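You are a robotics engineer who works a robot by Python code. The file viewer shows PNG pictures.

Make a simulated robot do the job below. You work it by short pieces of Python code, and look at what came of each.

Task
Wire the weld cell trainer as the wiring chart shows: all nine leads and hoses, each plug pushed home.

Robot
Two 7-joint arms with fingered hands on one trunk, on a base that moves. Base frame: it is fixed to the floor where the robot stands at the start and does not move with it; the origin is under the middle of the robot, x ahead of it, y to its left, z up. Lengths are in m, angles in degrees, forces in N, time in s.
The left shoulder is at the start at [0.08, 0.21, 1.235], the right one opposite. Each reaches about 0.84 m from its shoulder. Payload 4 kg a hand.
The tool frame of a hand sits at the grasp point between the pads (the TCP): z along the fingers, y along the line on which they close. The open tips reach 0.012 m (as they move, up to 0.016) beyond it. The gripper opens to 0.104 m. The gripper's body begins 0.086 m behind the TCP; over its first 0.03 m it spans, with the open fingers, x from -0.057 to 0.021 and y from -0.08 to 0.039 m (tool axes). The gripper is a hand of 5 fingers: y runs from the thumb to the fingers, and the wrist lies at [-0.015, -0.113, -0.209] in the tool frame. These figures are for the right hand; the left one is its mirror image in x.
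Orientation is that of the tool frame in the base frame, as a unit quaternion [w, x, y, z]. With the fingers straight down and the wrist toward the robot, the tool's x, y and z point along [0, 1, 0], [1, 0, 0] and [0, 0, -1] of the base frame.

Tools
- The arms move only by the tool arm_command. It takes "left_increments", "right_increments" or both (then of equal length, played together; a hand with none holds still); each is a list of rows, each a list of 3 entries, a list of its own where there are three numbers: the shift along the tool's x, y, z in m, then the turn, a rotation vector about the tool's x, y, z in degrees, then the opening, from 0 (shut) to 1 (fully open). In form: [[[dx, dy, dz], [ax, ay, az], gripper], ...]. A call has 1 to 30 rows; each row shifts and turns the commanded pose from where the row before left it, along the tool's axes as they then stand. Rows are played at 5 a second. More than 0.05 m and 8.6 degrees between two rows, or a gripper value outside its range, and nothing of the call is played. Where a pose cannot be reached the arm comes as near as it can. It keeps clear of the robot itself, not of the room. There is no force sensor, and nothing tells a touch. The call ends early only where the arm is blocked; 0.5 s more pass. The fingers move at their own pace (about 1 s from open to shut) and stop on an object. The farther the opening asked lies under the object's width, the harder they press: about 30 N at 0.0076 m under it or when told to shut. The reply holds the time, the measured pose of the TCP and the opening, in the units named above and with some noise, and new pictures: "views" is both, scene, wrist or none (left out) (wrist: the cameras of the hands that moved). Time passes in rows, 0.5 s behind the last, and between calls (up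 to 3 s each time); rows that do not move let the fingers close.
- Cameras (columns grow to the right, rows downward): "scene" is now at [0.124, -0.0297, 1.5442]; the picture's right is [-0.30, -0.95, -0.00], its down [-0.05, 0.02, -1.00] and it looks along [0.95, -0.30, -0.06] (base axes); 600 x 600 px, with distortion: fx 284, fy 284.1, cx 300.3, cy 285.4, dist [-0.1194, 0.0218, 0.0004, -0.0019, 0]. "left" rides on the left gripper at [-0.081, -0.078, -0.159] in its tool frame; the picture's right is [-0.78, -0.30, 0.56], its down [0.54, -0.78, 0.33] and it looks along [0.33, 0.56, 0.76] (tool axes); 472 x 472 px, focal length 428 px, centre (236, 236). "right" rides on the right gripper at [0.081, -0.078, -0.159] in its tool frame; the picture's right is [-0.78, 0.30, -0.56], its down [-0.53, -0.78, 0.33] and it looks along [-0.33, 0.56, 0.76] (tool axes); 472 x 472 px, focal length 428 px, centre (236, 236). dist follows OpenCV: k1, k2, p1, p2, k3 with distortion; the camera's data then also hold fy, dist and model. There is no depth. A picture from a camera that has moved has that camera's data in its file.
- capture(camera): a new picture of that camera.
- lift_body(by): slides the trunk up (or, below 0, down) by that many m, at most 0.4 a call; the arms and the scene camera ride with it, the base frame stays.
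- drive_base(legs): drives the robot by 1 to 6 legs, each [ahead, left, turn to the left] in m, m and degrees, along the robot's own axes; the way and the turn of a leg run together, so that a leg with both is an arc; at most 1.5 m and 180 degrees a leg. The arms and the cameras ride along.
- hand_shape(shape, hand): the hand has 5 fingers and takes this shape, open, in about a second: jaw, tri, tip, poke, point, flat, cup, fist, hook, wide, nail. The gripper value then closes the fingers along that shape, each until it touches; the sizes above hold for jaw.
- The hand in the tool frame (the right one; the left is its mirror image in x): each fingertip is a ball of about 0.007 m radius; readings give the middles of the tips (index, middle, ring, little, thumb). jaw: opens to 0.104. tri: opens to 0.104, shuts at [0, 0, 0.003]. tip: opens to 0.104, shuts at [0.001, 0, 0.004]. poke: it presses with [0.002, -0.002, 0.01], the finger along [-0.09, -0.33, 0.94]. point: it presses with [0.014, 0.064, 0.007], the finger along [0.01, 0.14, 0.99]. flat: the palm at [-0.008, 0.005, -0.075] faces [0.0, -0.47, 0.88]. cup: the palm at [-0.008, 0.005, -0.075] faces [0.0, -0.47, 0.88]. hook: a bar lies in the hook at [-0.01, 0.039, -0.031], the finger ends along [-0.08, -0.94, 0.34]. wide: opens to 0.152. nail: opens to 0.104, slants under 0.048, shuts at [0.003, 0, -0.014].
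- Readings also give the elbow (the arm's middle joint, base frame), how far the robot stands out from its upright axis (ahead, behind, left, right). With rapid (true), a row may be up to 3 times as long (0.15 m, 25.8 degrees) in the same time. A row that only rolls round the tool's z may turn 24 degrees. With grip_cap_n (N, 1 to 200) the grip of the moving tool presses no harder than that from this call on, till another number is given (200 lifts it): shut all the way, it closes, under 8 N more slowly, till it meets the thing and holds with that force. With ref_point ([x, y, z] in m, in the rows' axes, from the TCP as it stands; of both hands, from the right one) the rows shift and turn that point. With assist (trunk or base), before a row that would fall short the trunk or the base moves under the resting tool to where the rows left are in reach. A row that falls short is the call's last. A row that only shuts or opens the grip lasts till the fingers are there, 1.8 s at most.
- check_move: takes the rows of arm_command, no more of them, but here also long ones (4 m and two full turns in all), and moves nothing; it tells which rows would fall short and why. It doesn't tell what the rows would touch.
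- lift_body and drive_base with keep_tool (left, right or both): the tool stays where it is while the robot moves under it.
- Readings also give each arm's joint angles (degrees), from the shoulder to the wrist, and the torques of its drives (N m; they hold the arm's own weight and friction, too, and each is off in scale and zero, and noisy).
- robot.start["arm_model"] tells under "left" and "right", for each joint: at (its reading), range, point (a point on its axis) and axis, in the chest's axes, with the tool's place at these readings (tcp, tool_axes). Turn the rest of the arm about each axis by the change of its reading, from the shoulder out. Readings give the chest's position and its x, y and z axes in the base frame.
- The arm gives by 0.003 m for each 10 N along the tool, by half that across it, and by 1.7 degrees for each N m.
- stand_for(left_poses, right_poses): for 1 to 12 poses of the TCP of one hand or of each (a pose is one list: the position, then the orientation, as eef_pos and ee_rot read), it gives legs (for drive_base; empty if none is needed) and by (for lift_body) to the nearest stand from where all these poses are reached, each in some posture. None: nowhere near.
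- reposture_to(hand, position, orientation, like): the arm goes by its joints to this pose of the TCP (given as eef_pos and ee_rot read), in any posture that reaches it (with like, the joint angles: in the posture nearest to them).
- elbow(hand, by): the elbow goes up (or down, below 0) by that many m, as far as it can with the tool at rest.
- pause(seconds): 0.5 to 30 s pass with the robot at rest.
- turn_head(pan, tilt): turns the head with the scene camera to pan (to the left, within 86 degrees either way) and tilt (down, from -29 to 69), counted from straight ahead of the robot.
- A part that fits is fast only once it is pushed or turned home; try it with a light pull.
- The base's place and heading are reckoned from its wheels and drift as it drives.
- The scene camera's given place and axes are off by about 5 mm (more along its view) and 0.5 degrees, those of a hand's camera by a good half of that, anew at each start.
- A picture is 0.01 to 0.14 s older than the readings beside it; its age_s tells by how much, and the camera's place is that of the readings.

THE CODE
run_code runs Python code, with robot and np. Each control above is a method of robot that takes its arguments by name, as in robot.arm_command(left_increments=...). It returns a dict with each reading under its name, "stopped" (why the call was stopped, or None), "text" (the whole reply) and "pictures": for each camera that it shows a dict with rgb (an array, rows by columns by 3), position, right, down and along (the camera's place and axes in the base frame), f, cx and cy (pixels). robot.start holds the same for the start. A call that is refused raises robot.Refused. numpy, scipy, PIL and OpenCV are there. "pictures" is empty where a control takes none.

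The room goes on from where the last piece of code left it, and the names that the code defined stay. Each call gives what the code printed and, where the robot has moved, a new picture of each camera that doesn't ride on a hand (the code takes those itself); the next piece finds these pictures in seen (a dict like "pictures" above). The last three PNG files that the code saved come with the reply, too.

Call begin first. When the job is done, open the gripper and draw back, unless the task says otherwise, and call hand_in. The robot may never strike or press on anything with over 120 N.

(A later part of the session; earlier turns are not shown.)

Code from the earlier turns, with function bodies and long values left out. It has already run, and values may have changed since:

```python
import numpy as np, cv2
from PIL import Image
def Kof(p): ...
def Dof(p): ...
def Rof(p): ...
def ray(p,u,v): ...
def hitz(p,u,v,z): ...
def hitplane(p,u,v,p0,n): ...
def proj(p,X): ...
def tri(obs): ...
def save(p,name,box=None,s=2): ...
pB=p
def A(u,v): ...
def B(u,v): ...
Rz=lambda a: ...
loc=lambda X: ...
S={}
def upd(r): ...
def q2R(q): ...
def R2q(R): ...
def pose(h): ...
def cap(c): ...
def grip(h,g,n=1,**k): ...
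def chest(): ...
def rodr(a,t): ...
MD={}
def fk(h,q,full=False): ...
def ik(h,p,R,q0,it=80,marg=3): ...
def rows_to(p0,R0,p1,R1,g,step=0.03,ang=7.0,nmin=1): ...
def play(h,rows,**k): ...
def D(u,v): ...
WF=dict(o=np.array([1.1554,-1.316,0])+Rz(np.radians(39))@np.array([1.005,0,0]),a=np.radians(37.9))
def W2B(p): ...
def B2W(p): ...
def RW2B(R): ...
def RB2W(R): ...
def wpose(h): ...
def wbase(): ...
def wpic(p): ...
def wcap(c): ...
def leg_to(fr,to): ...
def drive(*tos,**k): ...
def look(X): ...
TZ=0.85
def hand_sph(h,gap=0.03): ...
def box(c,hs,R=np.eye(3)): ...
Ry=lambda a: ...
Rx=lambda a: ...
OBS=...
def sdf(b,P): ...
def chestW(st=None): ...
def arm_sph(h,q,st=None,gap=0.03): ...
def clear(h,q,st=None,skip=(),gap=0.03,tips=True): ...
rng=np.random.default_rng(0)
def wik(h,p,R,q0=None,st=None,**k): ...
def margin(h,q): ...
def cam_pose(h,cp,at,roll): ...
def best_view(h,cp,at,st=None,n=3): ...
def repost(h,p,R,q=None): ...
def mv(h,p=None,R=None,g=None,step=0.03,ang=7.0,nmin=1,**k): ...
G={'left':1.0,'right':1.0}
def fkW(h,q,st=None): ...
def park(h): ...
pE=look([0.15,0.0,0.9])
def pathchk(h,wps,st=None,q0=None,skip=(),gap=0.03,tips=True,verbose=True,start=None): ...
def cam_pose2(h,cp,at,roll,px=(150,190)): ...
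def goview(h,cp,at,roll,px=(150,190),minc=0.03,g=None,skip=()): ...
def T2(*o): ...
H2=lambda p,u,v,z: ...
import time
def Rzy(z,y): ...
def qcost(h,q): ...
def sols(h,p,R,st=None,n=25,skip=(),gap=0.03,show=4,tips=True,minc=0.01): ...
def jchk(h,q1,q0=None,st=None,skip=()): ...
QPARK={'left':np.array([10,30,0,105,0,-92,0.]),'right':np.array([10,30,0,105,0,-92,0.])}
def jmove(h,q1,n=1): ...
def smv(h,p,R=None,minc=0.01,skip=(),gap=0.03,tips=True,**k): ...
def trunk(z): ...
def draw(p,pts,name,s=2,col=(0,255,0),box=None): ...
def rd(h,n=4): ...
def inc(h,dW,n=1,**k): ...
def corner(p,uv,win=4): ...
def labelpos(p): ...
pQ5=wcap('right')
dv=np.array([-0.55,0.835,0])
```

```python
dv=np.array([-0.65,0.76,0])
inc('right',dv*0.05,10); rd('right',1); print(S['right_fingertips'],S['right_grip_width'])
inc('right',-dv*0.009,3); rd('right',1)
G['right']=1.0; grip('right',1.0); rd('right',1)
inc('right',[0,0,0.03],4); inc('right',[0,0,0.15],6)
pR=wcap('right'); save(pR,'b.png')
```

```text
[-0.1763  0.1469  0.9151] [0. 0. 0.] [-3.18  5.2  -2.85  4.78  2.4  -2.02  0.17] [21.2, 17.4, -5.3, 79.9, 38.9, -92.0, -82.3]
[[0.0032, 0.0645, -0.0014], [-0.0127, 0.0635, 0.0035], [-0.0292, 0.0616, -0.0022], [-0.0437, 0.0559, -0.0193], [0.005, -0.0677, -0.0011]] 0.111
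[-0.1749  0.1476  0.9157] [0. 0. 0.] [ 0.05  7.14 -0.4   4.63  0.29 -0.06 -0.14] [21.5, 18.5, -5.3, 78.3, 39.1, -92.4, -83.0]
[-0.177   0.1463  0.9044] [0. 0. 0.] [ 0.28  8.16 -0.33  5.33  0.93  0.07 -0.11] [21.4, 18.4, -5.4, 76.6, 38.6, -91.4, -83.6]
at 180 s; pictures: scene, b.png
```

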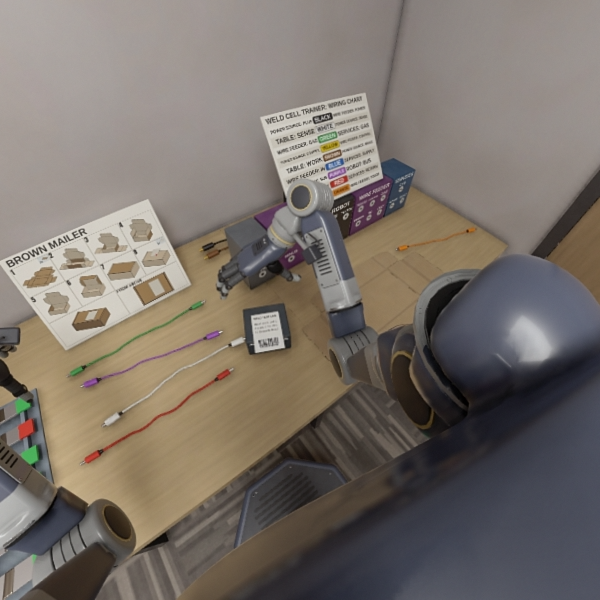

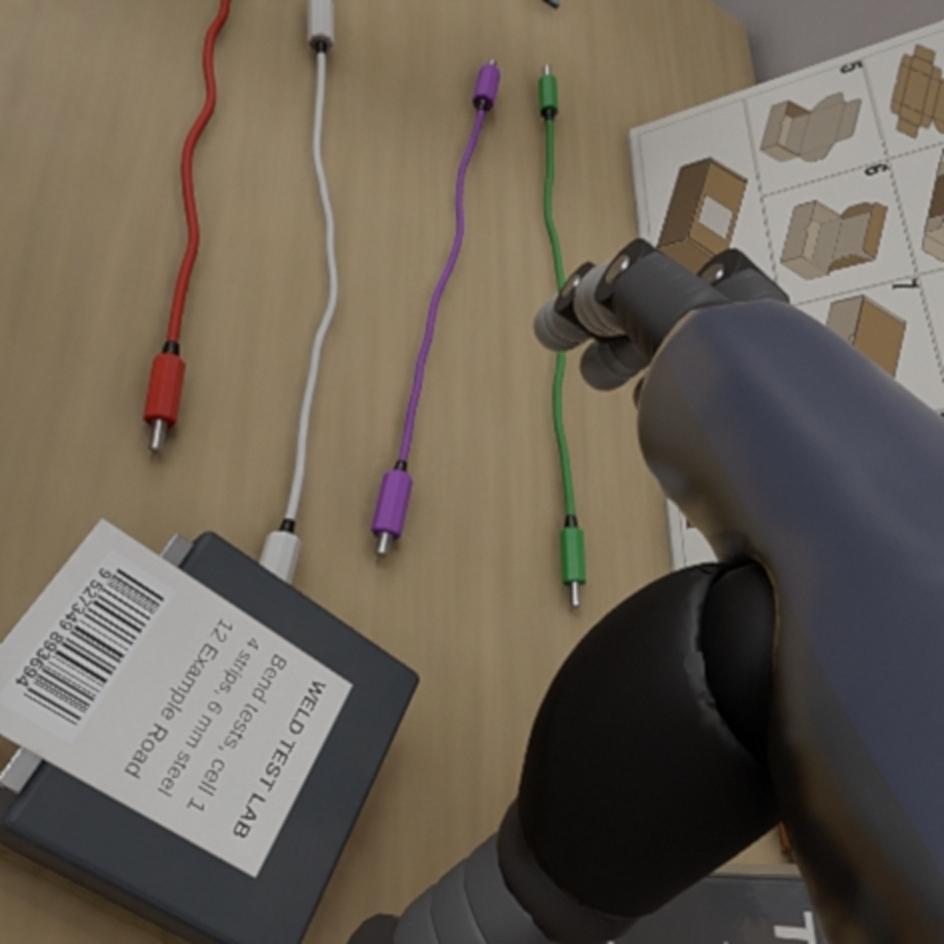

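```python
print(H2(pR,418,676,.9214),H2(pR,207,533,.92),H2(pR,103,520,.9239))
OBS['blk']=box([-0.162,0.14,0.886],[0.053,0.06,0.036],Rz(np.radians(-20)))
OBS['post']=box([0.16,-0.31,1.05],[0.012,0.17,0.2])
OBS['screen']=box([0.05,1.9,1.0],[0.03,0.85,1.0])
def hand_sph(h,gap=0.03):
    y=gap/2+0.007
    L=[(0.001,y,0.004,0.007),(0.001,y,0.004,0.007),(0,-y,0.003,0.007),
       (0.003,y+0.012,-0.02,0.010),(-0.009,-0.004,-0.047,0.008),(0,-y-0.01,-0.022,0.011),
       (0.005,y*.5+0.026,-0.045,0.011),(-0.01,0.022,-0.042,0.012),(0,-y*.5-0.028,-0.05,0.018),
       (-0.028,0.012,-0.047,0.012),(-0.043,0.008,-0.055,0.012),(-0.028,0.03,-0.06,0.012),(-0.045,0.025,-0.068,0.012),
       (0.006,0.024,-0.085,0.017),(-0.02,0.024,-0.085,0.017),(-0.042,0.02,-0.088,0.016),(0,-0.045,-0.085,0.024),
       (0.0,-0.01,-0.11,0.024),(-0.035,-0.01,-0.11,0.024),(-0.015,-0.05,-0.13,0.035),(-0.015,-0.08,-0.17,0.038),
       (0.085,-0.085,-0.168,0.026),(0.04,-0.09,-0.18,0.015),(-0.015,-0.113,-0.209,0.052)]
    L=np.array(L)
    if h=='left': L[:,0]*=-1
    return L
def arm_sph(h,q,st=None,gap=0.03):
    c,Rc=chestW(st); p,R,P,Ax=fk(h,q,True); H=hand_sph(h,gap)
    pts=[p+H[:,:3]@R.T]; rad=[H[:,3]]
    for a,b,r in((P[1],P[3],0.058),(P[3],P[5],0.046)):
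        pts.append(a+np.linspace(0.14,1,7)[:,None]*(b-a)); rad.append(np.full(7,r))
    return c+np.vstack(pts)@Rc.T,np.concatenate(rad)
def graspR(h,a,th,roll=0.,side=1):
    # a: direction of the plug's tip; the tip is on the index side (side=1); th: tool z leans toward the tip
    a=np.array(a,float); a/=np.linalg.norm(a); d=np.array([0,0,-1.]); d-=a*(a@d); d/=np.linalg.norm(d)
    d=rodr(a,np.radians(roll))@d; t=np.radians(th); z=np.sin(t)*a+np.cos(t)*d; x=np.cos(t)*a-np.sin(t)*d
    x=x*side*(1 if h=='right' else -1); return np.array([x,np.cross(z,x),z]).T
def stand_ok(st):
    R=Rz(np.radians(st[2]))[:2,:2]; col=np.array([[-0.045,0.095],[-0.045,-0.095],[-0.19,0.095],[-0.19,-0.095]])@R.T+st[:2]
    m=[-0.425-col[:,0].max()]
    for L in([-0.33,0.04],[-0.32,0.9],[-0.34,-0.81]): m.append(np.linalg.norm(np.array(L)-st[:2])-0.29-0.028)
    cb=OBS['card']; m.append(sdf(cb,np.c_[np.vstack([col,(col[0]+col[1])/2]),np.full(5,0.852)]).min())
    m.append(st[1]+0.85-0.3)
    return round(float(min(m)),3)
HID=dict(brown=[0.231,0.127,0.861],black=[0.279,0.127,0.861],blue=[0.192,-0.034,0.859],yellow=[0.301,-0.06,0.859])
t0=time.time()
for st in ([-0.45,0.37,0,1.33],[-0.48,0.36,20,1.33],[-0.50,0.34,35,1.36],[-0.50,0.34,35,1.28]):
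    print(st,stand_ok(np.array(st)))
    for n,p_ in HID.items():
        res=[]
        for th in(-45,-30,-15,0,15):
            for roll in(-30,-15,0,15,30):
                R_=graspR('right',[0,1,0],th,roll); q,e=wik('right',p_,R_,[40,60,0,40,0,-60,0],st,it=40)
                if e<1e-3: res.append((clear('right',q,st,('table',),tips=False),th,roll,q.round(0)))
        res.sort(key=lambda t:-t[0][0]); print(n,res[:2])
print(time.time()-t0)
```

```text
[-0.093   0.1673  0.9214] [-0.1907  0.2127  0.92  ] [-0.23    0.2085  0.9239]
[-0.45, 0.37, 0, 1.33] 0.033
brown [((0.018, 'sign', 21), -30, -30, array([ -3.,  28., -12.,  41., -84., -34.,  75.])), ((0.012, 'sign', 21), -15, -15, array([  6.,  31., -13.,  49., -24., -31.,  21.]))]
black [((-0.002, 'trainer', 23), 0, 0, array([  6.,  60.,  -9.,   9.,  13., -32.,  -8.])), ((-0.011, 'sign', 21), -15, -30, array([  -6.,   36.,   15.,   32., -101.,  -10.,   81.]))]
blue [((-0.008, 'trainer', 20), 0, 15, array([ 23.,  62.,  -5.,   8.,  15., -50., -27.])), ((-0.009, 'trainer', 21), -15, 15, array([ 19.,  54., -12.,  23.,   2., -52., -18.]))]
yellow []
[-0.48, 0.36, 20, 1.33] 0.035
brown [((0.018, 'sign', 21), -30, -30, array([ 18.,  19.,  -4.,  53., -85., -29.,  68.])), ((0.012, 'sign', 21), 0, 15, array([ 30.,  49.,  -3.,  33.,   6., -60.,  -9.]))]
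black [((-0.004, 'trainer', 36), 0, 0, array([ 30.,  46.,  -2.,  32.,   9., -42., -12.])), ((-0.011, 'sign', 21), -15, -30, array([  9.,  28.,  28.,  46., -51.,  -4.,  25.]))]
blue [((0.009, 'trainer', 36), -30, 30, array([ 36.,  58., -15.,  14., -11., -58., -19.])), ((-0.008, 'trainer', 20), 0, 15, array([ 47.,  52.,  -0.,  26.,  12., -59., -31.]))]
yellow [((-0.042, 'trainer', 23), -15, -15, array([ 45.,  55.,  -5.,   9.,  39., -13., -58.])), ((-0.056, 'trainer', 36), -30, -15, array([ 39.,  51.,  -1.,  13., -56., -10.,  28.]))]
[-0.5, 0.34, 35, 1.36] 0.027
brown [((0.018, 'sign', 21), -30, -30, array([  33.,   16.,    2.,   50., -100.,  -24.,   81.])), ((0.012, 'sign', 21), 0, 15, array([ 47.,  45.,   1.,  33.,   5., -56., -14.]))]
black [((-0.002, 'trainer', 23), 0, 0, array([ 47.,  44.,   2.,  31.,  11., -39., -19.])), ((-0.011, 'sign', 21), -15, -30, array([ 28.,  26.,  28.,  43., -33.,   2.,   6.]))]
blue [((0.013, 'trainer', 36), -30, 30, array([ 54.,  56., -12.,  10., -14., -52., -20.])), ((-0.008, 'trainer', 20), 0, 15, array([ 65.,  53.,   4.,  19.,  10., -54., -37.]))]
yellow []
[-0.5, 0.34, 35, 1.28] 0.027
brown [((0.025, 'trainer', 35), 15, 30, array([ 51.,  67.,   5.,   8.,   9., -71., -12.])), ((0.012, 'blk', 32), -30, -30, array([ 36.,  13.,  -3.,  70., -65., -27.,  44.]))]
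black [((0.012, 'sign', 21), 0, 15, array([ 46.,  58.,   0.,  26.,   4., -62., -12.])), ((0.011, 'trainer', 35), 15, 15, array([ 50.,  62.,   7.,  16.,  14., -61., -18.]))]
blue [((0.015, 'trainer', 35), -15, 30, array([ 59.,  60.,  -6.,  23.,  -4., -71., -28.])), ((-0.005, 'trainer', 35), -30, 30, array([ 56.,  52., -12.,  35., -12., -71., -27.]))]
yellow [((-0.006, 'trainer', 36), -15, 0, array([ 60.,  62.,  -0.,  13.,   7., -36., -34.])), ((-0.024, 'trainer', 35), -30, 0, array([ 57.,  55.,  -8.,  23., -13., -34., -17.]))]
3.5126490592956543
at 180 s; pictures: none, as the robot has not moved
```

```python
from scipy.optimize import minimize
def allclear(h,q,st,skip=('table',),gap=0.03):
    P,r=arm_sph(h,q,st,gap)
    o=[(sdf(b,P)-r) for k,b in OBS.items() if k not in skip and k not in('rwall','card','screen')]
    t=(P[:,2]-r-TZ)[3:]+0.02
    return np.min(o,0),t
def stand_m(st):
    R=Rz(np.radians(st[2]))[:2,:2]; col=np.array([[-0.045,0.095],[-0.045,-0.095]])@R.T+st[:2]
    return np.r_[-0.425-col[:,0],np.linalg.norm(np.array([-0.33,0.04])-st[:2])-0.318,np.linalg.norm(np.array([-0.32,0.9])-st[:2])-0.318]
def optreach(h,p,a,x0,fixst=None,yaw=15,roll=20,sm=0.02):
    p=np.array(p); a=np.array(a,float)
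    def un(x): return x[:7]*57.3,(np.array([x[7],x[8],x[9]*57.3,x[10]]) if fixst is None else np.array(fixst,float))
    def eq(x):
        q,st=un(x); return (fkW(h,q,st)[0]-p)*10
    def ineq(x):
        q,st=un(x); R=fkW(h,q,st)[1]; c,t=allclear(h,q,st)
        return np.r_[(c-x[11])*10,t*10,np.sin(np.radians(yaw))-R[:,1]@a,np.sin(np.radians(yaw))+R[:,1]@a,np.sin(np.radians(roll))-R[2,1],np.sin(np.radians(roll))+R[2,1],-R[2,2]-0.55,(stand_m(st)-sm)*10 if fixst is None else []]
    m=MD[h]['rng']; bd=[((lo+6)/57.3,(hi-6)/57.3) for lo,hi in m]; bd[3]=(15/57.3,2.4); bd+=[(-0.8,-0.3),(0.2,0.7),(-1.6,1.6),(1.15,1.46),(-0.1,0.1)]
    r=minimize(lambda x:-x[11]*10,x0,bounds=bd,constraints=[dict(type='eq',fun=eq),dict(type='ineq',fun=ineq)],method='SLSQP',options=dict(maxiter=120))
    q,st=un(r.x); ok=np.abs(eq(r.x)).max()<0.01 and ineq(r.x).min()>-0.01
    return ok,r.x[11],q,st,fkW(h,q,st)[1]
t0=time.time()
for n in('yellow','blue'):
    for h_ in('right','left'):
        res=[]
        for i in range(6):
            hd=(30 if h_=='right' else -55)+rng.normal()*10
            x0=np.r_[(np.array([50,55,0,30,0,-50,0])+rng.normal(size=7)*[10,10,40,8,50,20,80])/57.3,-0.5,0.34,hd/57.3,1.3,0]
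            o=optreach(h_,HID[n],[0,1,0],x0)
            if o[0]: res.append(o)
        res.sort(key=lambda t:-t[1])
        for o in res[:3]: print(n,h_,round(o[1],3),o[2].round(0),o[3].round(3),'y',o[4][:,1].round(2),'z',o[4][:,2].round(2),clear(h_,o[2],o[3],('table',)))
print(time.time()-t0)
```

```text
yellow right 0.018 [  58.   74. -141.   22.  150.  -23.  -46.] [-0.442  0.359 23.679  1.307] y [ 0.98  0.17 -0.04] z [ 0.   -0.24 -0.97] (0.018, 'trainer', 36)
yellow right 0.017 [  59.   53.   61.   31. -149.  -21.   56.] [-0.495  0.37  53.599  1.219] y [ 0.91 -0.22  0.34] z [ 0.   -0.84 -0.55] (0.017, 'trainer', 23)
yellow right 0.015 [  87.   80. -134.   24.  134.  -29.  -12.] [-0.481  0.342 45.577  1.25 ] y [ 0.97 -0.26 -0.02] z [-0.03 -0.02 -1.  ] (0.014, 'trainer', 36)
yellow left 0.018 [ 23.  59.  -4.  18.  82. -19. -28.] [ -0.494   0.357 -52.874   1.15 ] y [ 0.95 -0.13  0.28] z [ 0.05 -0.83 -0.55] (0.018, 'trainer', 23)
yellow left 0.018 [ 50.  55. -27.  28.  93. -21. -20.] [ -0.517   0.357 -68.227   1.15 ] y [ 0.95 -0.13  0.28] z [ 0.05 -0.83 -0.55] (0.018, 'wall', 11)
yellow left 0.013 [  63.   85. -141.   15.  125.  -43.   61.] [ -0.535   0.309 -83.965   1.179] y [ 0.95  0.26 -0.16] z [-0.06 -0.34 -0.94] (0.013, 'trainer', 36)
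blue right 0.014 [ 53.  60.  -1.  18.  -6. -58. -21.] [-0.445  0.475 20.227  1.3  ] y [ 0.9  -0.26 -0.34] z [-0.38 -0.13 -0.91] (0.014, 'trainer', 23)
blue right 0.014 [  37.   76.   70.   15. -103. -103. -163.] [-0.458  0.353 32.581  1.15 ] y [-0.9   0.26 -0.34] z [ 0.05 -0.73 -0.69] (0.014, 'trainer', 6)
blue right 0.01 [  60.   68.  -51.   15.   -2. -109. -166.] [-0.477  0.355 42.847  1.15 ] y [-0.99 -0.03 -0.16] z [ 0.11 -0.82 -0.56] (0.01, 'trainer', 6)
blue left 0.013 [ 36.  69.  92.  15. -77. -51.   7.] [ -0.525   0.336 -74.887   1.299] y [ 0.9  -0.26 -0.34] z [-0.38 -0.11 -0.92] (0.013, 'trainer', 21)
blue left 0.004 [ 51.  65. -17.  16.   3. -69.  52.] [ -0.557   0.291 -77.984   1.267] y [ 0.9   0.26 -0.34] z [-0.32 -0.11 -0.94] (0.004, 'trainer', 20)
blue left 0.004 [ 45.  72.  32.  20. -42. -76.  46.] [ -0.545   0.35  -83.616   1.191] y [ 0.9   0.26 -0.34] z [-0.32 -0.11 -0.94] (0.004, 'post', 21)
21.221312284469604
at 180 s; pictures: none, as the robot has not moved
```

```python
wB=wpic(pB)
def E3(u,v): return (pE,100+(u+.5)/3-.5,130+(v+.5)/3-.5)
print(tri([(wB,)+B(620,226)[1:],E3(305,333)]),tri([(wB,)+B(622,386)[1:],E3(419,575)]))
print(tri([(wB,)+B(816,155)[1:],E3(656,103)]))
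park('right')
upd(robot.hand_shape(shape='tip',hand='right')); G['right']=0.3; grip('right',0.3,grip_cap_n=30)
pw,Rw=wpose('right'); print(pw)
o=best_view('left',pw+[-0.1,0.42,0.1],pw+[-0.15,0,0.1])
```

```text
(array([0.3102, 0.2495, 1.1072]), [array([-0.,  0.]), array([ 0., -0.])]) (array([0.159 , 0.2492, 0.8462]), [array([-0.3,  0.4]), array([ 0.2, -0.7])])
(array([ 0.1932, -0.0989,  1.2911]), [array([ 0. , -0.1]), array([-0. ,  0.1])])
right [10.4, 30.0, -0.6, 105.9, 0.0, -92.6, 0.5] [-0.0976  0.0802  1.1226]
[-0.0975  0.0804  1.1225]
(np.float64(207.10550769882082), -45, array([-23.,  22.,  24.,  73., 101., -98.,  -4.]), (0.173, 'table', 30))
(np.float64(207.66735449495908), -60, array([-22.,  16.,  20.,  79., 104., -90.,  10.]), (0.173, 'table', 30))
(np.float64(214.55143583045484), -30, array([ -18.,   27.,   18.,   67.,  101., -101.,  -19.]), (0.178, 'table', 30))
at 185 s; pictures: scene
```

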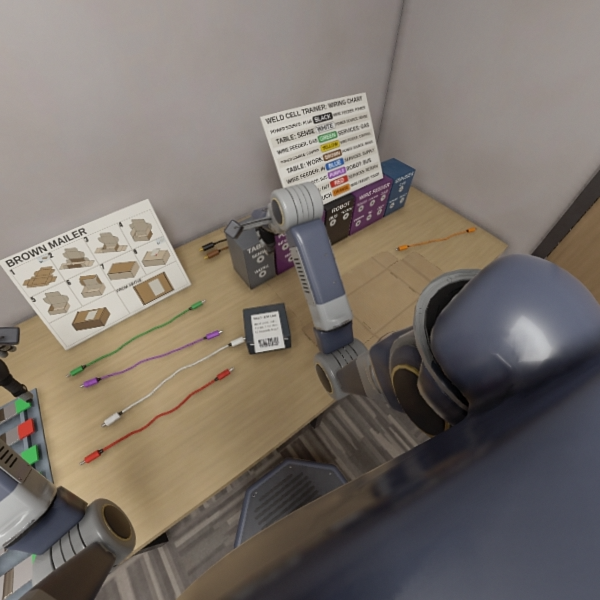

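```python
p_,R_=cam_pose2('left',pw+[-0.1,0.45,0.1],pw+[-0.12,0,0.11],-45,(140,170))
smv('left',p_,R_,minc=0.05,g=0.3)
def drawsph(p,h,name,s=2,gap=0.03):
    im=draw(p,[],None,s); q=S[h+'_joint angles']; P,r=arm_sph(h,q,None,gap); P=P+(wpose(h)[0]-fkW(h,q)[0])
    for X,rr in zip(P,r):
        dz=(X-p['position'])@p['along']
        if dz<0.05: continue
        u,v=proj(p,X); cv2.circle(im,(int((u+.5)*s),int((v+.5)*s)),int(rr*p['f']/dz*s),(0,255,0),1)
    Image.fromarray(im).save(name)
pS=wcap('left'); drawsph(pS,'right','a.png'); save(pS,'b.png')
```

```text
path left err 0.0 clear (0.171, 'table', 30) margin 9 q [-12.  21.  20.  75.  90. -99.  -4.]
at 189 s; pictures: scene, a.png, b.png
```

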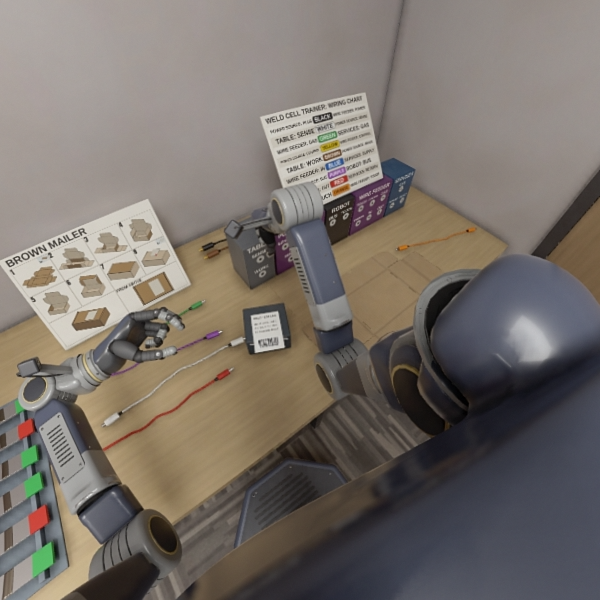

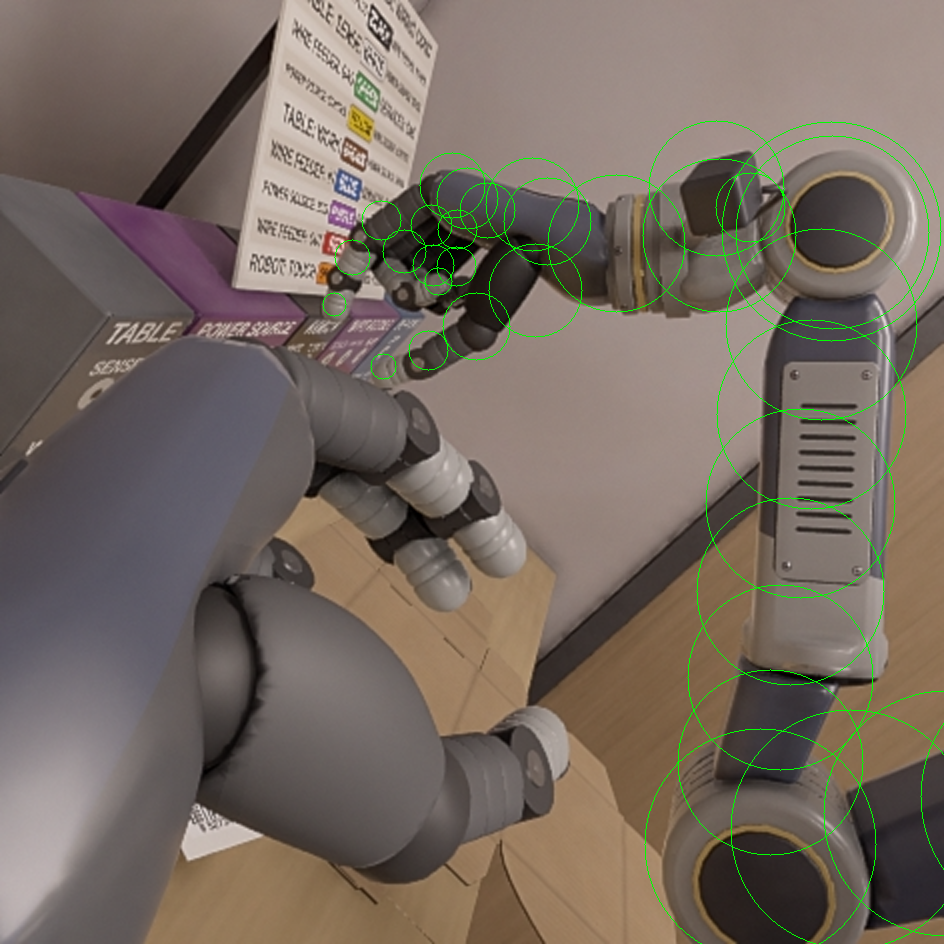

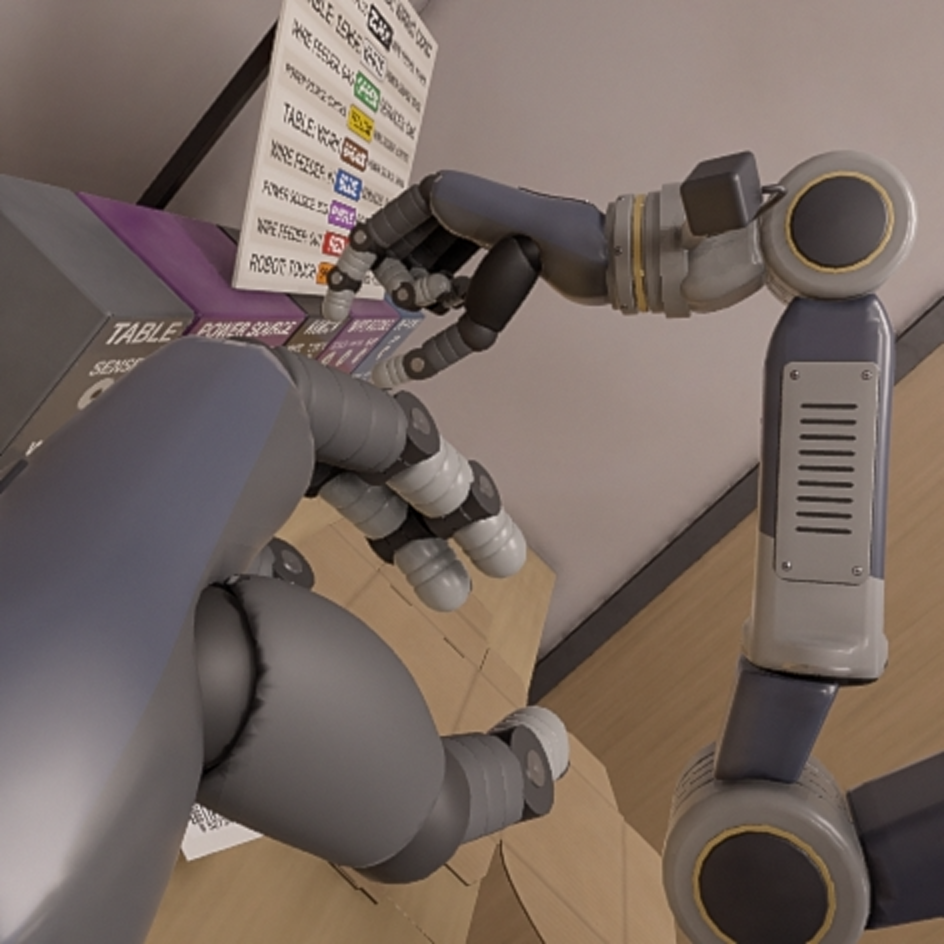

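```python
_hs=hand_sph
def hand_sph(h,gap=0.03):
    L=_hs(h,gap); L[23,3]=0.036; L[20,3]=0.035; L[21,:]=[0.084*(1 if h=='right' else -1),-0.083,-0.166,0.023]; L[19,3]=0.032; return L
def arm_sph(h,q,st=None,gap=0.03):
    c,Rc=chestW(st); p,R,P,Ax=fk(h,q,True); H=hand_sph(h,gap)
    pts=[p+H[:,:3]@R.T]; rad=[H[:,3]]
    pts.append(np.array([P[5]+0.016*Ax[5],P[5]-0.016*Ax[5]])); rad.append(np.full(2,0.038))
    for s in(1,-1):
        pts.append(P[3]+np.linspace(0.2,0.87,7)[:,None]*(P[5]-P[3])+s*0.012*Ax[5]); rad.append(np.full(7,0.033))
    pts.append(P[1]+np.linspace(0.14,1,7)[:,None]*(P[3]-P[1])); rad.append(np.full(7,0.056))
    return c+np.vstack(pts)@Rc.T,np.concatenate(rad)
OBS['sign']=box([0.232,0.465,0.978],[0.004,0.217,0.152],Ry(np.radians(30)))
OBS['signb']=box([0.27,0.465,0.90],[0.075,0.217,0.05])
OBS['post']=box([0.16,-0.31,1.05],[0.012,0.17,0.2])
park('left')
t0=time.time(); BEST={}
for n in('yellow','blue','black','brown'):
    res=[]
    for i in range(6):
        x0=np.r_[(np.array([50,55,0,30,0,-50,0])+rng.normal(size=7)*[10,10,20,8,30,20,30])/57.3,-0.5,0.34,(30+rng.normal()*10)/57.3,1.3,0]
        o=optreach('right',HID[n],[0,1,0],x0,yaw=10,roll=15)
        if o[0]: res.append(o)
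    res.sort(key=lambda t:-t[1]); BEST[n]=res
    for o in res[:4]: print(n,round(o[1],3),o[2].round(0),o[3].round(3),'y',o[4][:,1].round(2),'z',o[4][:,2].round(2),clear('right',o[2],o[3],('table',)))
print(time.time()-t0)
```

```text
left [9.9, 29.7, 0.6, 105.5, 0.3, -92.3, -0.3] [-0.0983  0.6325  1.1203]
yellow 0.017 [  34.   71.   90.   15.   -1.   14. -135.] [-0.432  0.581 13.192  1.15 ] y [ 0.95 -0.15  0.26] z [ 0.02 -0.83 -0.55] (0.017, 'trainer', 24)
yellow 0.017 [ 51.  58. -38.  15.  42. -34. -41.] [-0.436  0.361 20.3    1.328] y [ 0.99  0.16 -0.06] z [-0.02 -0.28 -0.96] (0.017, 'trainer', 32)
yellow 0.017 [ 42.  55.  38.  34. -87. -19.   4.] [-0.445  0.524 25.202  1.156] y [ 0.95 -0.16  0.26] z [ 0.01 -0.84 -0.55] (0.017, 'trainer', 32)
yellow 0.015 [ 44.  56. -45.  15.  30. -29.  -4.] [-0.427  0.364 15.427  1.342] y [ 0.98 -0.17  0.02] z [-0.02 -0.19 -0.98] (0.015, 'trainer', 39)
blue 0.004 [ 33.  39.  43.  51. -39. -52. -30.] [-0.458  0.353 32.27   1.339] y [ 0.95 -0.17 -0.26] z [-0.31 -0.41 -0.86] (0.004, 'trainer', 20)
blue 0.004 [   1.   46.   51.   15. -112.  -44.   22.] [-0.408  0.374  4.494  1.388] y [ 0.95 -0.17 -0.26] z [-0.29 -0.78 -0.55] (0.004, 'trainer', 20)
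blue 0.002 [ 71.  64.  26.  18.   0. -75. -56.] [-0.461  0.405 34.004  1.266] y [ 0.95  0.17 -0.26] z [-0.28  0.12 -0.95] (0.002, 'trainer', 21)
blue -0.003 [  82.   85. -113.   51.  109.  -48.  -17.] [-0.441  0.386 23.377  1.217] y [ 0.96  0.09 -0.26] z [-0.26  0.01 -0.97] (-0.003, 'trainer', 20)
black 0.036 [  33.   60. -110.   24.   80.  -23.    7.] [-0.426  0.364 13.348  1.398] y [ 0.98  0.17 -0.09] z [-0.06 -0.15 -0.99] (0.036, 'trainer', 24)
black 0.036 [  16.   63. -108.   21.   87.  -26.    5.] [-0.4    0.371 -0.     1.372] y [ 0.99  0.14 -0.09] z [-0.07 -0.11 -0.99] (0.036, 'trainer', 24)
black 0.034 [ 24.  48.  25.  15. -11. -32. -31.] [-0.435  0.361 19.768  1.423] y [ 0.98  0.17 -0.12] z [-0.09 -0.15 -0.98] (0.034, 'trainer', 24)
black 0.034 [ 33.  47.  14.  15.  -2. -31. -31.] [-0.445  0.358 25.58   1.428] y [ 0.98  0.17 -0.12] z [-0.1  -0.15 -0.98] (0.034, 'trainer', 24)
brown 0.048 [  16.   56. -104.   17.   68.  -33.   12.] [-0.408  0.369  4.647  1.43 ] y [ 0.95  0.15 -0.26] z [-0.2  -0.31 -0.93] (0.048, 'signb', 21)
brown 0.048 [  13.   68. -102.   32.   67.  -46.   12.] [-0.409  0.393 -5.526  1.32 ] y [ 0.95  0.15 -0.26] z [-0.2  -0.31 -0.93] (0.048, 'trainer', 20)
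brown 0.048 [ 35.  45.  -2.  27. -35. -34.  11.] [-0.581  0.29  37.225  1.349] y [0.99 0.13 0.03] z [ 0.09 -0.46 -0.88] (0.048, 'trainer', 19)
brown 0.047 [ 52.  47. -58.  51.  13. -39.  -4.] [-0.45   0.562  7.524  1.28 ] y [0.99 0.11 0.06] z [ 0.11 -0.46 -0.88] (0.047, 'sign', 17)
37.80908393859863
at 192 s; pictures: scene
```

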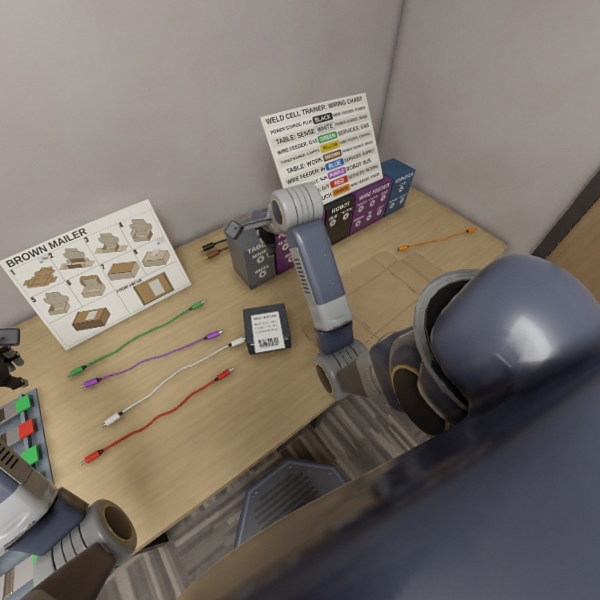

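```python
trunk(1.43)
STL=[-0.448,0.372,20]
print(stand_ok(np.array(STL+[1.4])),clear('right',QPARK['right'],STL+[1.43]),clear('left',QPARK['left'],STL+[1.43]))
drive([-0.6,0.372,20],STL)
print(stand_ok(wbase()))
pT=goview('right',[0.16,0.2,1.25],[0.24,0.08,0.85],-90,(140,200)); draw(pT,[[0.2809,0.1604,0.86],[0.2306,0.1631,0.86],[0.192,-0.0039,0.858],[0.1247,0.1007,0.85],[0.1245,0.0994,1.0376]],'a.png')
```

```text
0.033 (0.14, 'sign', 0) (0.184, 'screen', 12)
base [-0.4457  0.371  20.2   ]
0.03
path right err 0.0 clear (0.052, 'trainer', 2) margin 17 q [ 29.  40.   4.  73.  -9. -96. -15.]
at 199 s; pictures: scene, a.png
```

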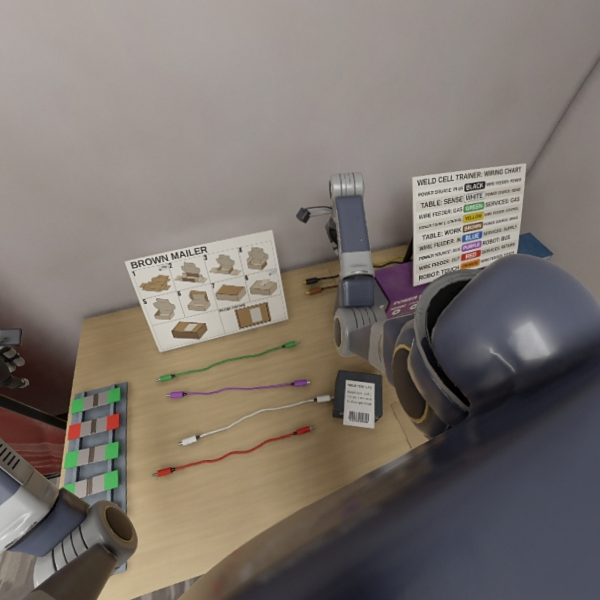

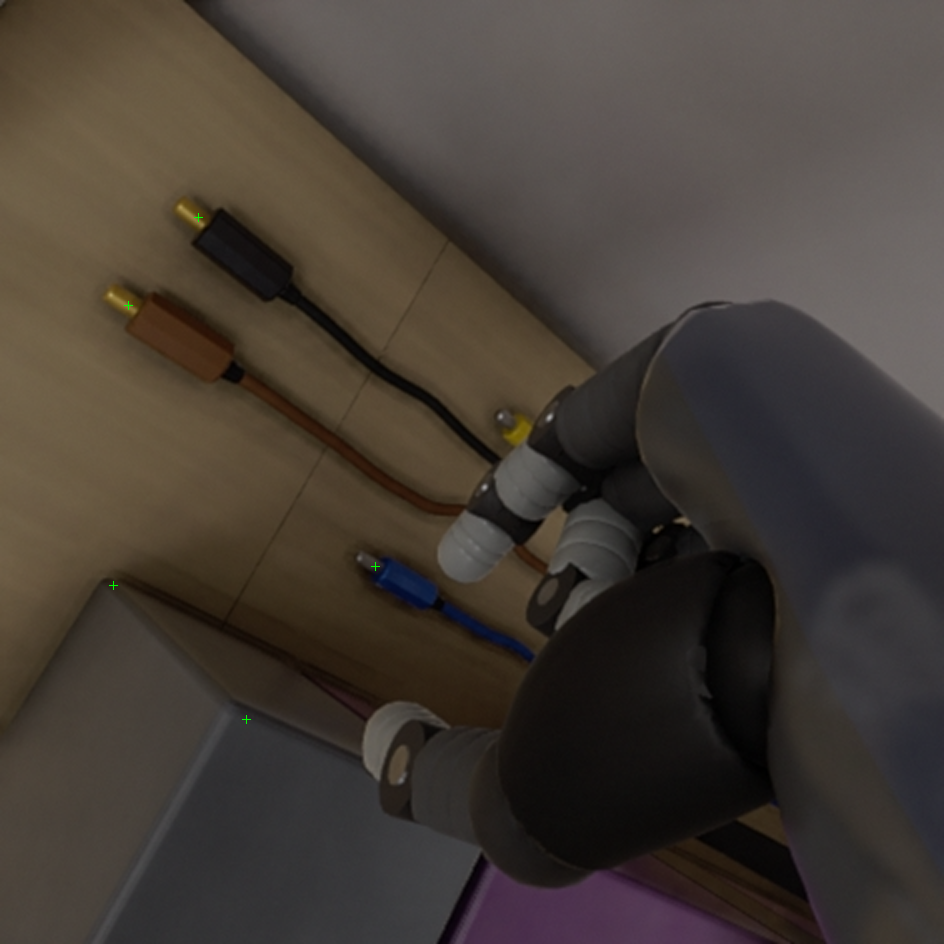

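```python
def shiftW(d,da=0.,about=(0,0,0)):
    # things seen at X_nominal+d (and turned by da about 'about'): move the frame so that they read nominal
    ab=np.array(about,float); ob=W2B(ab+np.array([d[0],d[1],0])); WF['a']+=np.radians(da); WF['o']=ob-Rz(WF['a'])@ab; WF['o'][2]=0
ds=[H2(pT,179,204,.859)-[0.2809,0.1604,0.859],H2(pT,108,293,.859)-[0.2306,0.1631,0.859],H2(pT,230,703,1.0376)-[0.1245,0.0994,1.0376]]
print(ds); d=np.mean(ds,0); shiftW(d)
def plan_grasp(h,p,a,ths,rolls,yaws=(0,),ups=((0,0,0.25),),side=1,skip=('table',),show=5,gap=0.035):
    res=[]; p=np.array(p,float)
    for th in ths:
        for roll in rolls:
            for yw in yaws:
                R=Rz(np.radians(yw))@graspR(h,a,th,roll,side)
                if wik(h,p,R,it=50)[1]>1e-3: continue
                e,w,q=pathchk(h,[(p+np.array(u),R) for u in ups]+[(p,R)],skip=skip,gap=gap,verbose=False,start=wpose(h))
                if e<1e-3: res.append((w,th,roll,yw,q.round(0),R))
    res.sort(key=lambda t:-t[0][0])
    for r in res[:show]: print(r[:5])
    return res
res=plan_grasp('right',[0.231,0.127,0.862],[0,1,0],(-35,-25,-15,-5),(-15,0,15),ups=((0,0.01,0.24),))
```

```text
[array([-0.0003,  0.0092,  0.    ]), array([-0.0006,  0.0087,  0.    ]), array([0.002 , 0.0062, 0.    ])]
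((0.04, 'trainer', 19), -25, -15, 0, array([ 20.,  23.,  -2.,  39., -71., -22.,  55.]))
((0.035, 'trainer', 24), -5, 15, 0, array([ 27.,  47.,   5.,  16.,  -5., -41., -10.]))
((0.034, 'signb', 17), -35, -15, 0, array([ 20.,  27., -14.,  30., -79., -35.,  69.]))
((0.032, 'sign', 21), -15, 15, 0, array([ 24.,  46.,  -1.,  18., -15., -41.,   0.]))
((0.031, 'signb', 21), -25, 0, 0, array([ 21.,  31.,  -6.,  35., -37., -33.,  22.]))
at 199 s; pictures: none, as the robot has not moved
```

```python
Rg=graspR('right',[0,1,0],-25,0); pg=np.array([0.231,0.127,0.862])
smv('right',pg+[0,0.01,0.24],Rg,g=0.38)
smv('right',pg+[0,0,0.035],Rg,step=0.02)
rd('right',1); print(S['right_fingertips'])
def tipsW(h):
    p,R=wpose(h); F=np.array(S[h+'_fingertips']); return p+F[[0,4]]@R.T
pU=wcap('right'); draw(pU,list(tipsW('right'))+[pg,[0.2306,0.1631,0.859]],'a.png')
```

```text
path right err 0.0 clear (0.059, 'trainer', 2) margin 23 q [ 21.  34.  -4.  78. -20. -74.  -6.]
path right err 0.0001 clear (0.036, 'table', 0) margin 43 q [ 22.  29.  -5.  46. -31. -40.  13.]
[0.2326 0.1256 0.8953] [0. 0. 0.] [ 0.   11.64 -0.54  6.34 -0.37  0.54 -0.08] [21.7, 28.1, -4.3, 46.0, -31.4, -39.4, 12.8]
[[0.0006, 0.0268, 0.0041], [-0.0097, -0.0036, -0.0475], [-0.0247, -0.0071, -0.0548], [-0.036, -0.0072, -0.0619], [-0.0005, -0.0284, 0.0027]]
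at 204 s; pictures: scene, a.png
```

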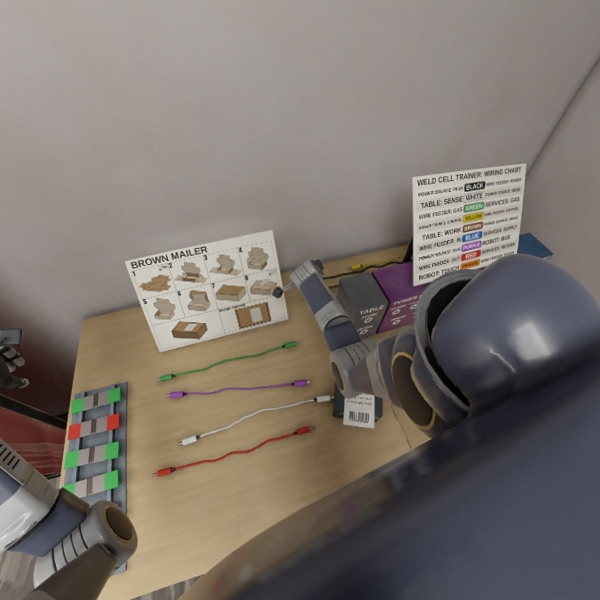

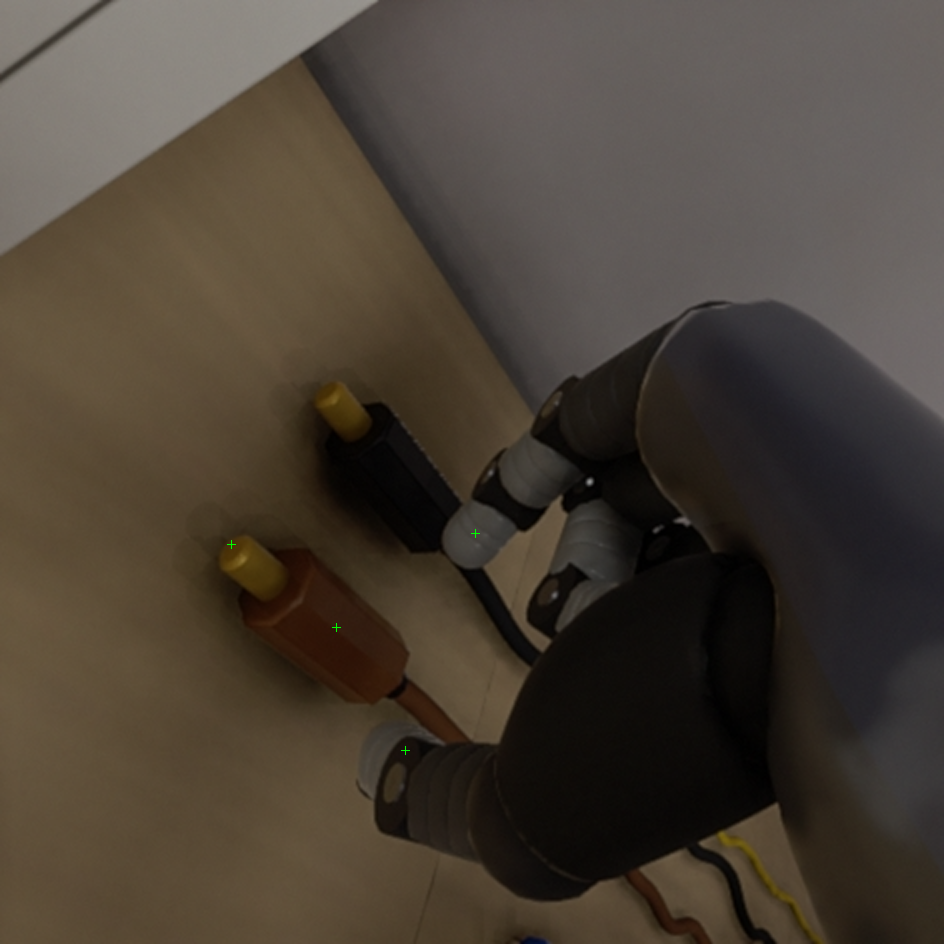

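```python
smv('right',[0.230,0.128,0.868],Rg,g=0.32,step=0.01,minc=0.0,skip=('table',))
for i in range(5):
    p_=wpose('right')[0]; print(p_,S['right_joint torques'],tipsW('right')[:,2])
    if i<4: inc('right',[0,0,-0.002])
pU=wcap('right'); draw(pU,list(tipsW('right')),'a.png')
```

```text
path right err 0.0001 clear (0.035, 'signb', 21) margin 35 q [ 21.  30.  -5.  37. -36. -35.  20.]
[0.229  0.1302 0.8704] [-0.01, 11.52, -0.73, 6.35, -0.25, 0.46, -0.09] [0.8671 0.8679]
[0.229  0.1287 0.8675] [-0.56, 11.95, -0.88, 5.7, -0.48, 0.47, -0.03] [0.8642 0.865 ]
[0.2294 0.1271 0.8656] [-0.48, 12.21, -0.95, 5.75, -0.48, 0.51, -0.02] [0.8623 0.8631]
[0.2305 0.1298 0.8639] [-0.27, 12.09, -0.86, 5.98, -0.42, 0.49, 0.0] [0.8606 0.8614]
[0.2291 0.1292 0.8623] [-0.17, 10.07, -0.87, 4.56, -0.11, 0.18, 0.0] [0.8591 0.8604]
at 209 s; pictures: scene, a.png
```

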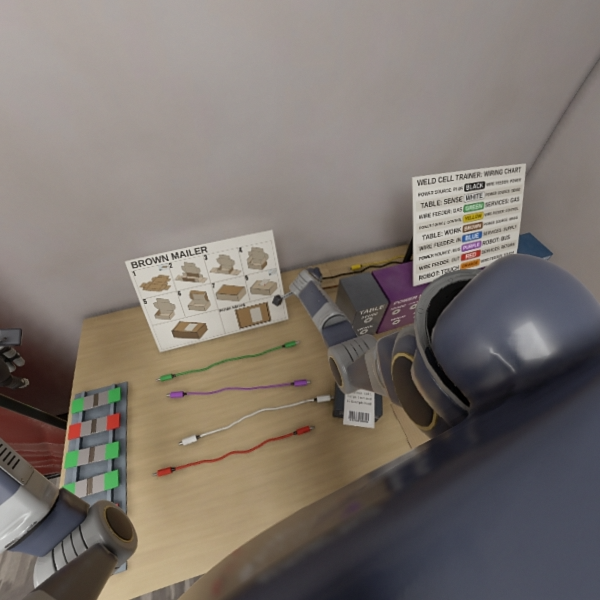

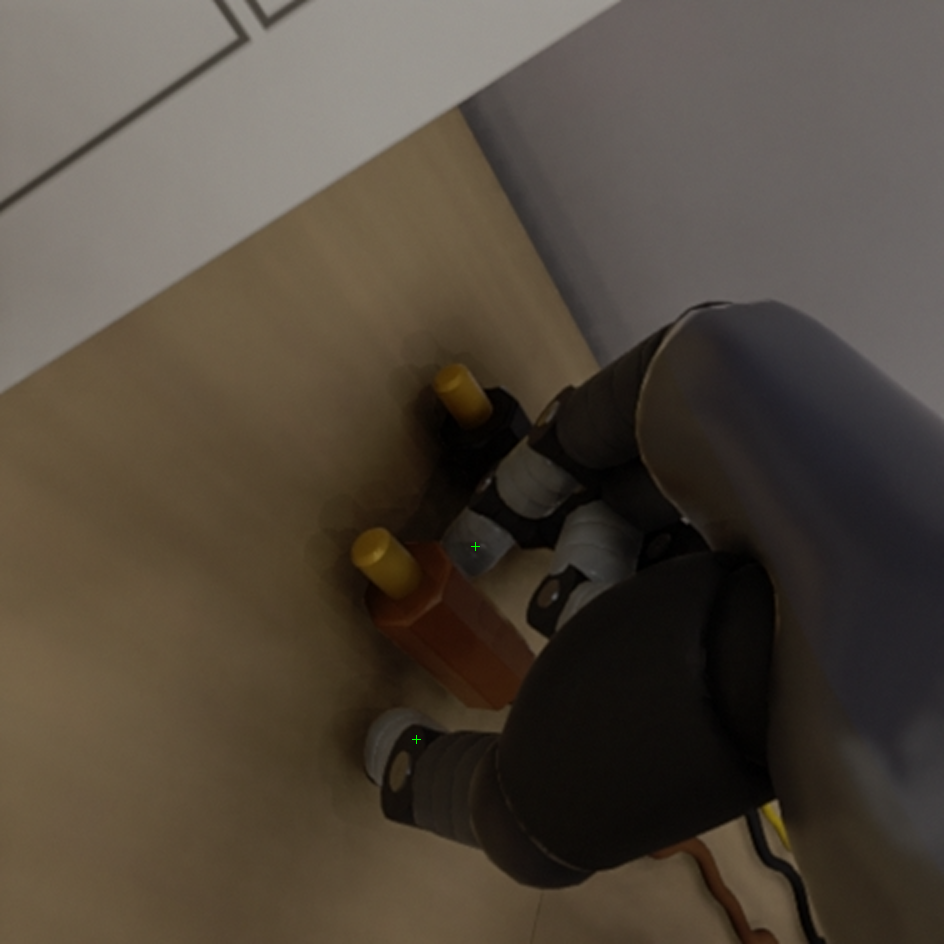

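```python
TZ=0.852
inc('right',[0,0,0.0015])
G['right']=0.0; grip('right',0.0,grip_cap_n=25); upd(robot.pause(seconds=0.5))
print(S['right_grip_width'],S['right_fingertips'],S['right_joint torques'])
save(wcap('right'),'a.png')
inc('right',[0,0,0.03],4)
print(S['right_grip_width'],S['right_fingertips'],S['right_joint torques'])
save(wcap('right'),'b.png')
```

```text
0.0184 [[0.0013, 0.0155, 0.0028], [-0.0077, -0.0019, -0.0588], [-0.0251, -0.0038, -0.0664], [-0.0372, -0.0065, -0.0697], [0.0016, -0.0134, 0.0026]] [0.15, 10.81, -0.8, 5.55, -0.33, 0.32, 0.0]
0.0188 [[0.0013, 0.0155, 0.0028], [-0.0077, -0.0019, -0.0588], [-0.0251, -0.0038, -0.0664], [-0.0372, -0.0065, -0.0697], [0.0014, -0.0146, 0.0019]] [-0.09, 12.2, -0.87, 6.16, -0.49, 0.6, -0.01]
at 214 s; pictures: scene, a.png, b.png
```

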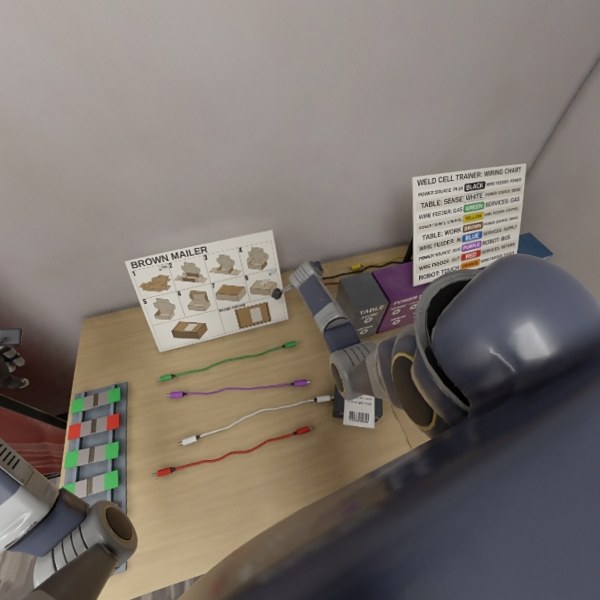

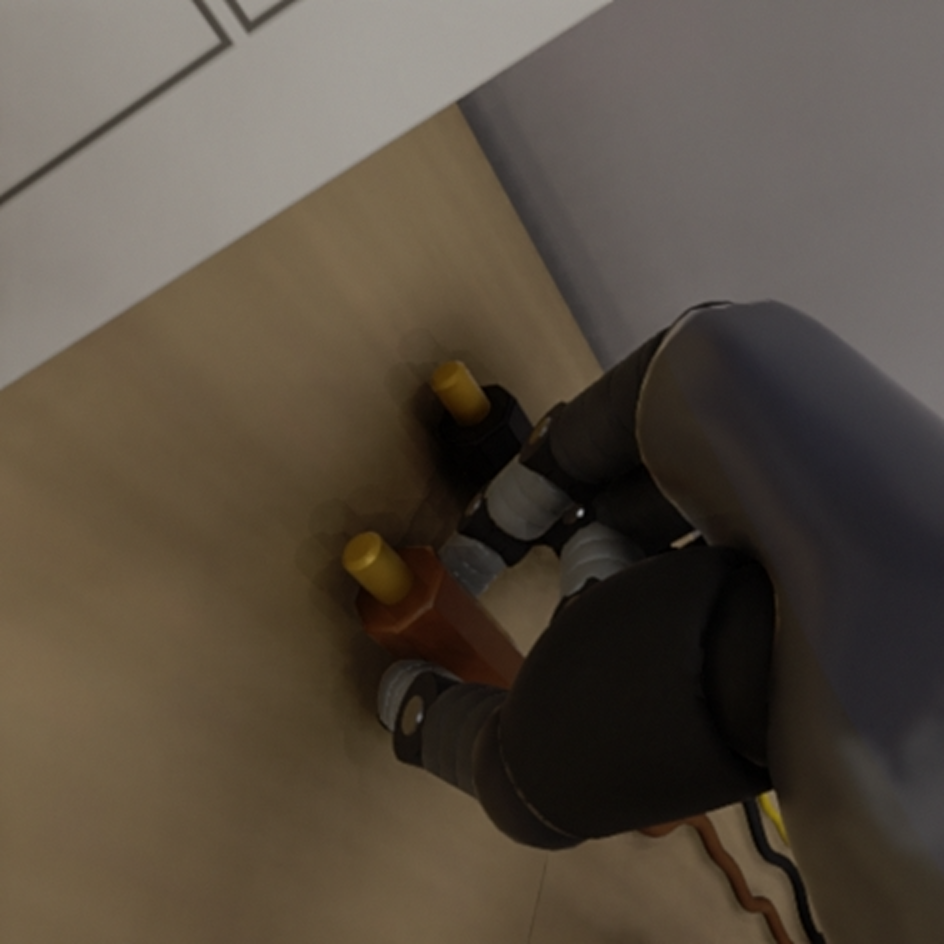

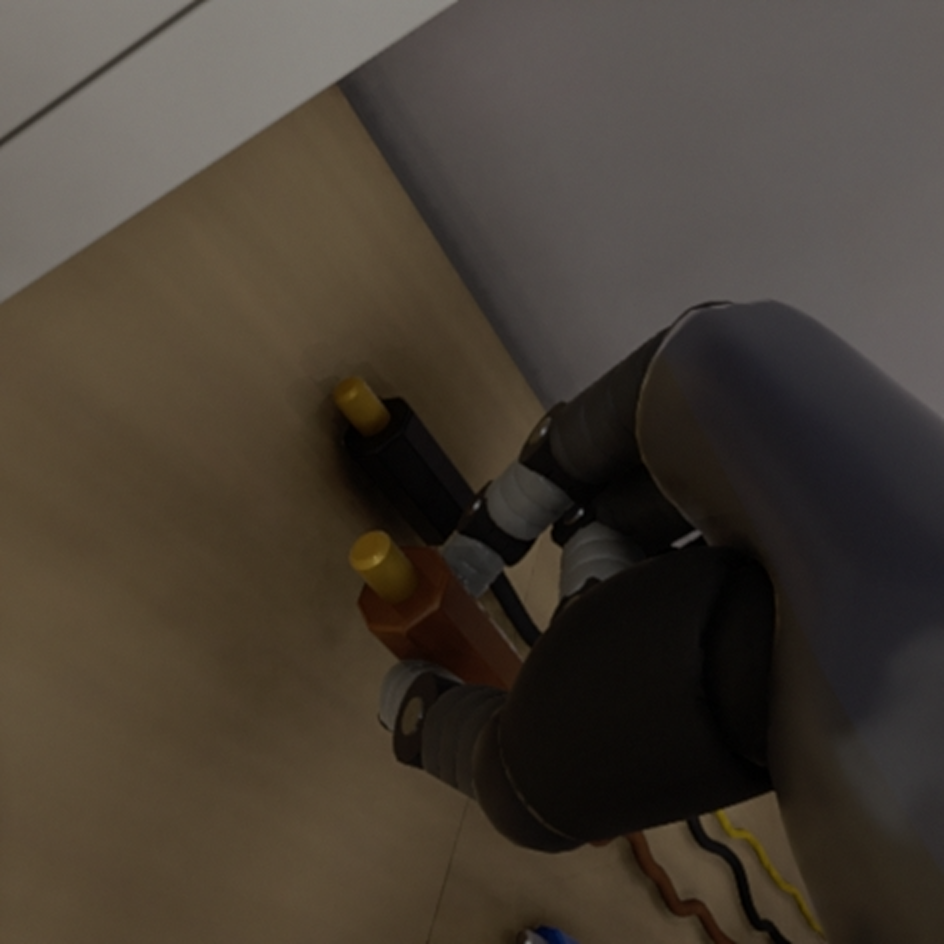

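```python
smv('right',[0.215,0.15,1.05],Rg,step=0.02,skip=('table',))
Rc_=Rzy([0.55,0.25,-0.8],[0.8,0.0,0.55])
pathchk('right',[(np.array([0.18,0.18,1.25]),Rzy([0.2,0.1,-0.95],[1,0,0])),(np.array([0.15,0.18,1.45]),Rc_)])
smv('right',[0.18,0.18,1.25],Rzy([0.2,0.1,-0.95],[1,0,0]),step=0.02)
smv('right',[0.15,0.18,1.45],Rc_,step=0.02)
p=look([0.1,0.15,1.1]); save(p,'a.png',(150,100,500,450),3); print(S['right_grip_width'])
```

```text
path right err 0.0 clear (0.052, 'sign', 17) margin 47 q [ 19.  27.  -4.  77. -23. -68.  -1.]
path right err 0.0 clear (0.076, 'trainer', 2) margin 9 q [  25.   59.   15.  116.   20. -106.   -2.]
path right err 0.0 clear (0.076, 'sign', 6) margin 20 q [ 22.  37.   8. 105.   7. -95.  -4.]
path right err 0.0 clear (0.148, 'wall', 3) margin 9 q [  26.   58.   14.  116.   20. -106.   -1.]
0.0181
at 224 s; pictures: scene, a.png
```

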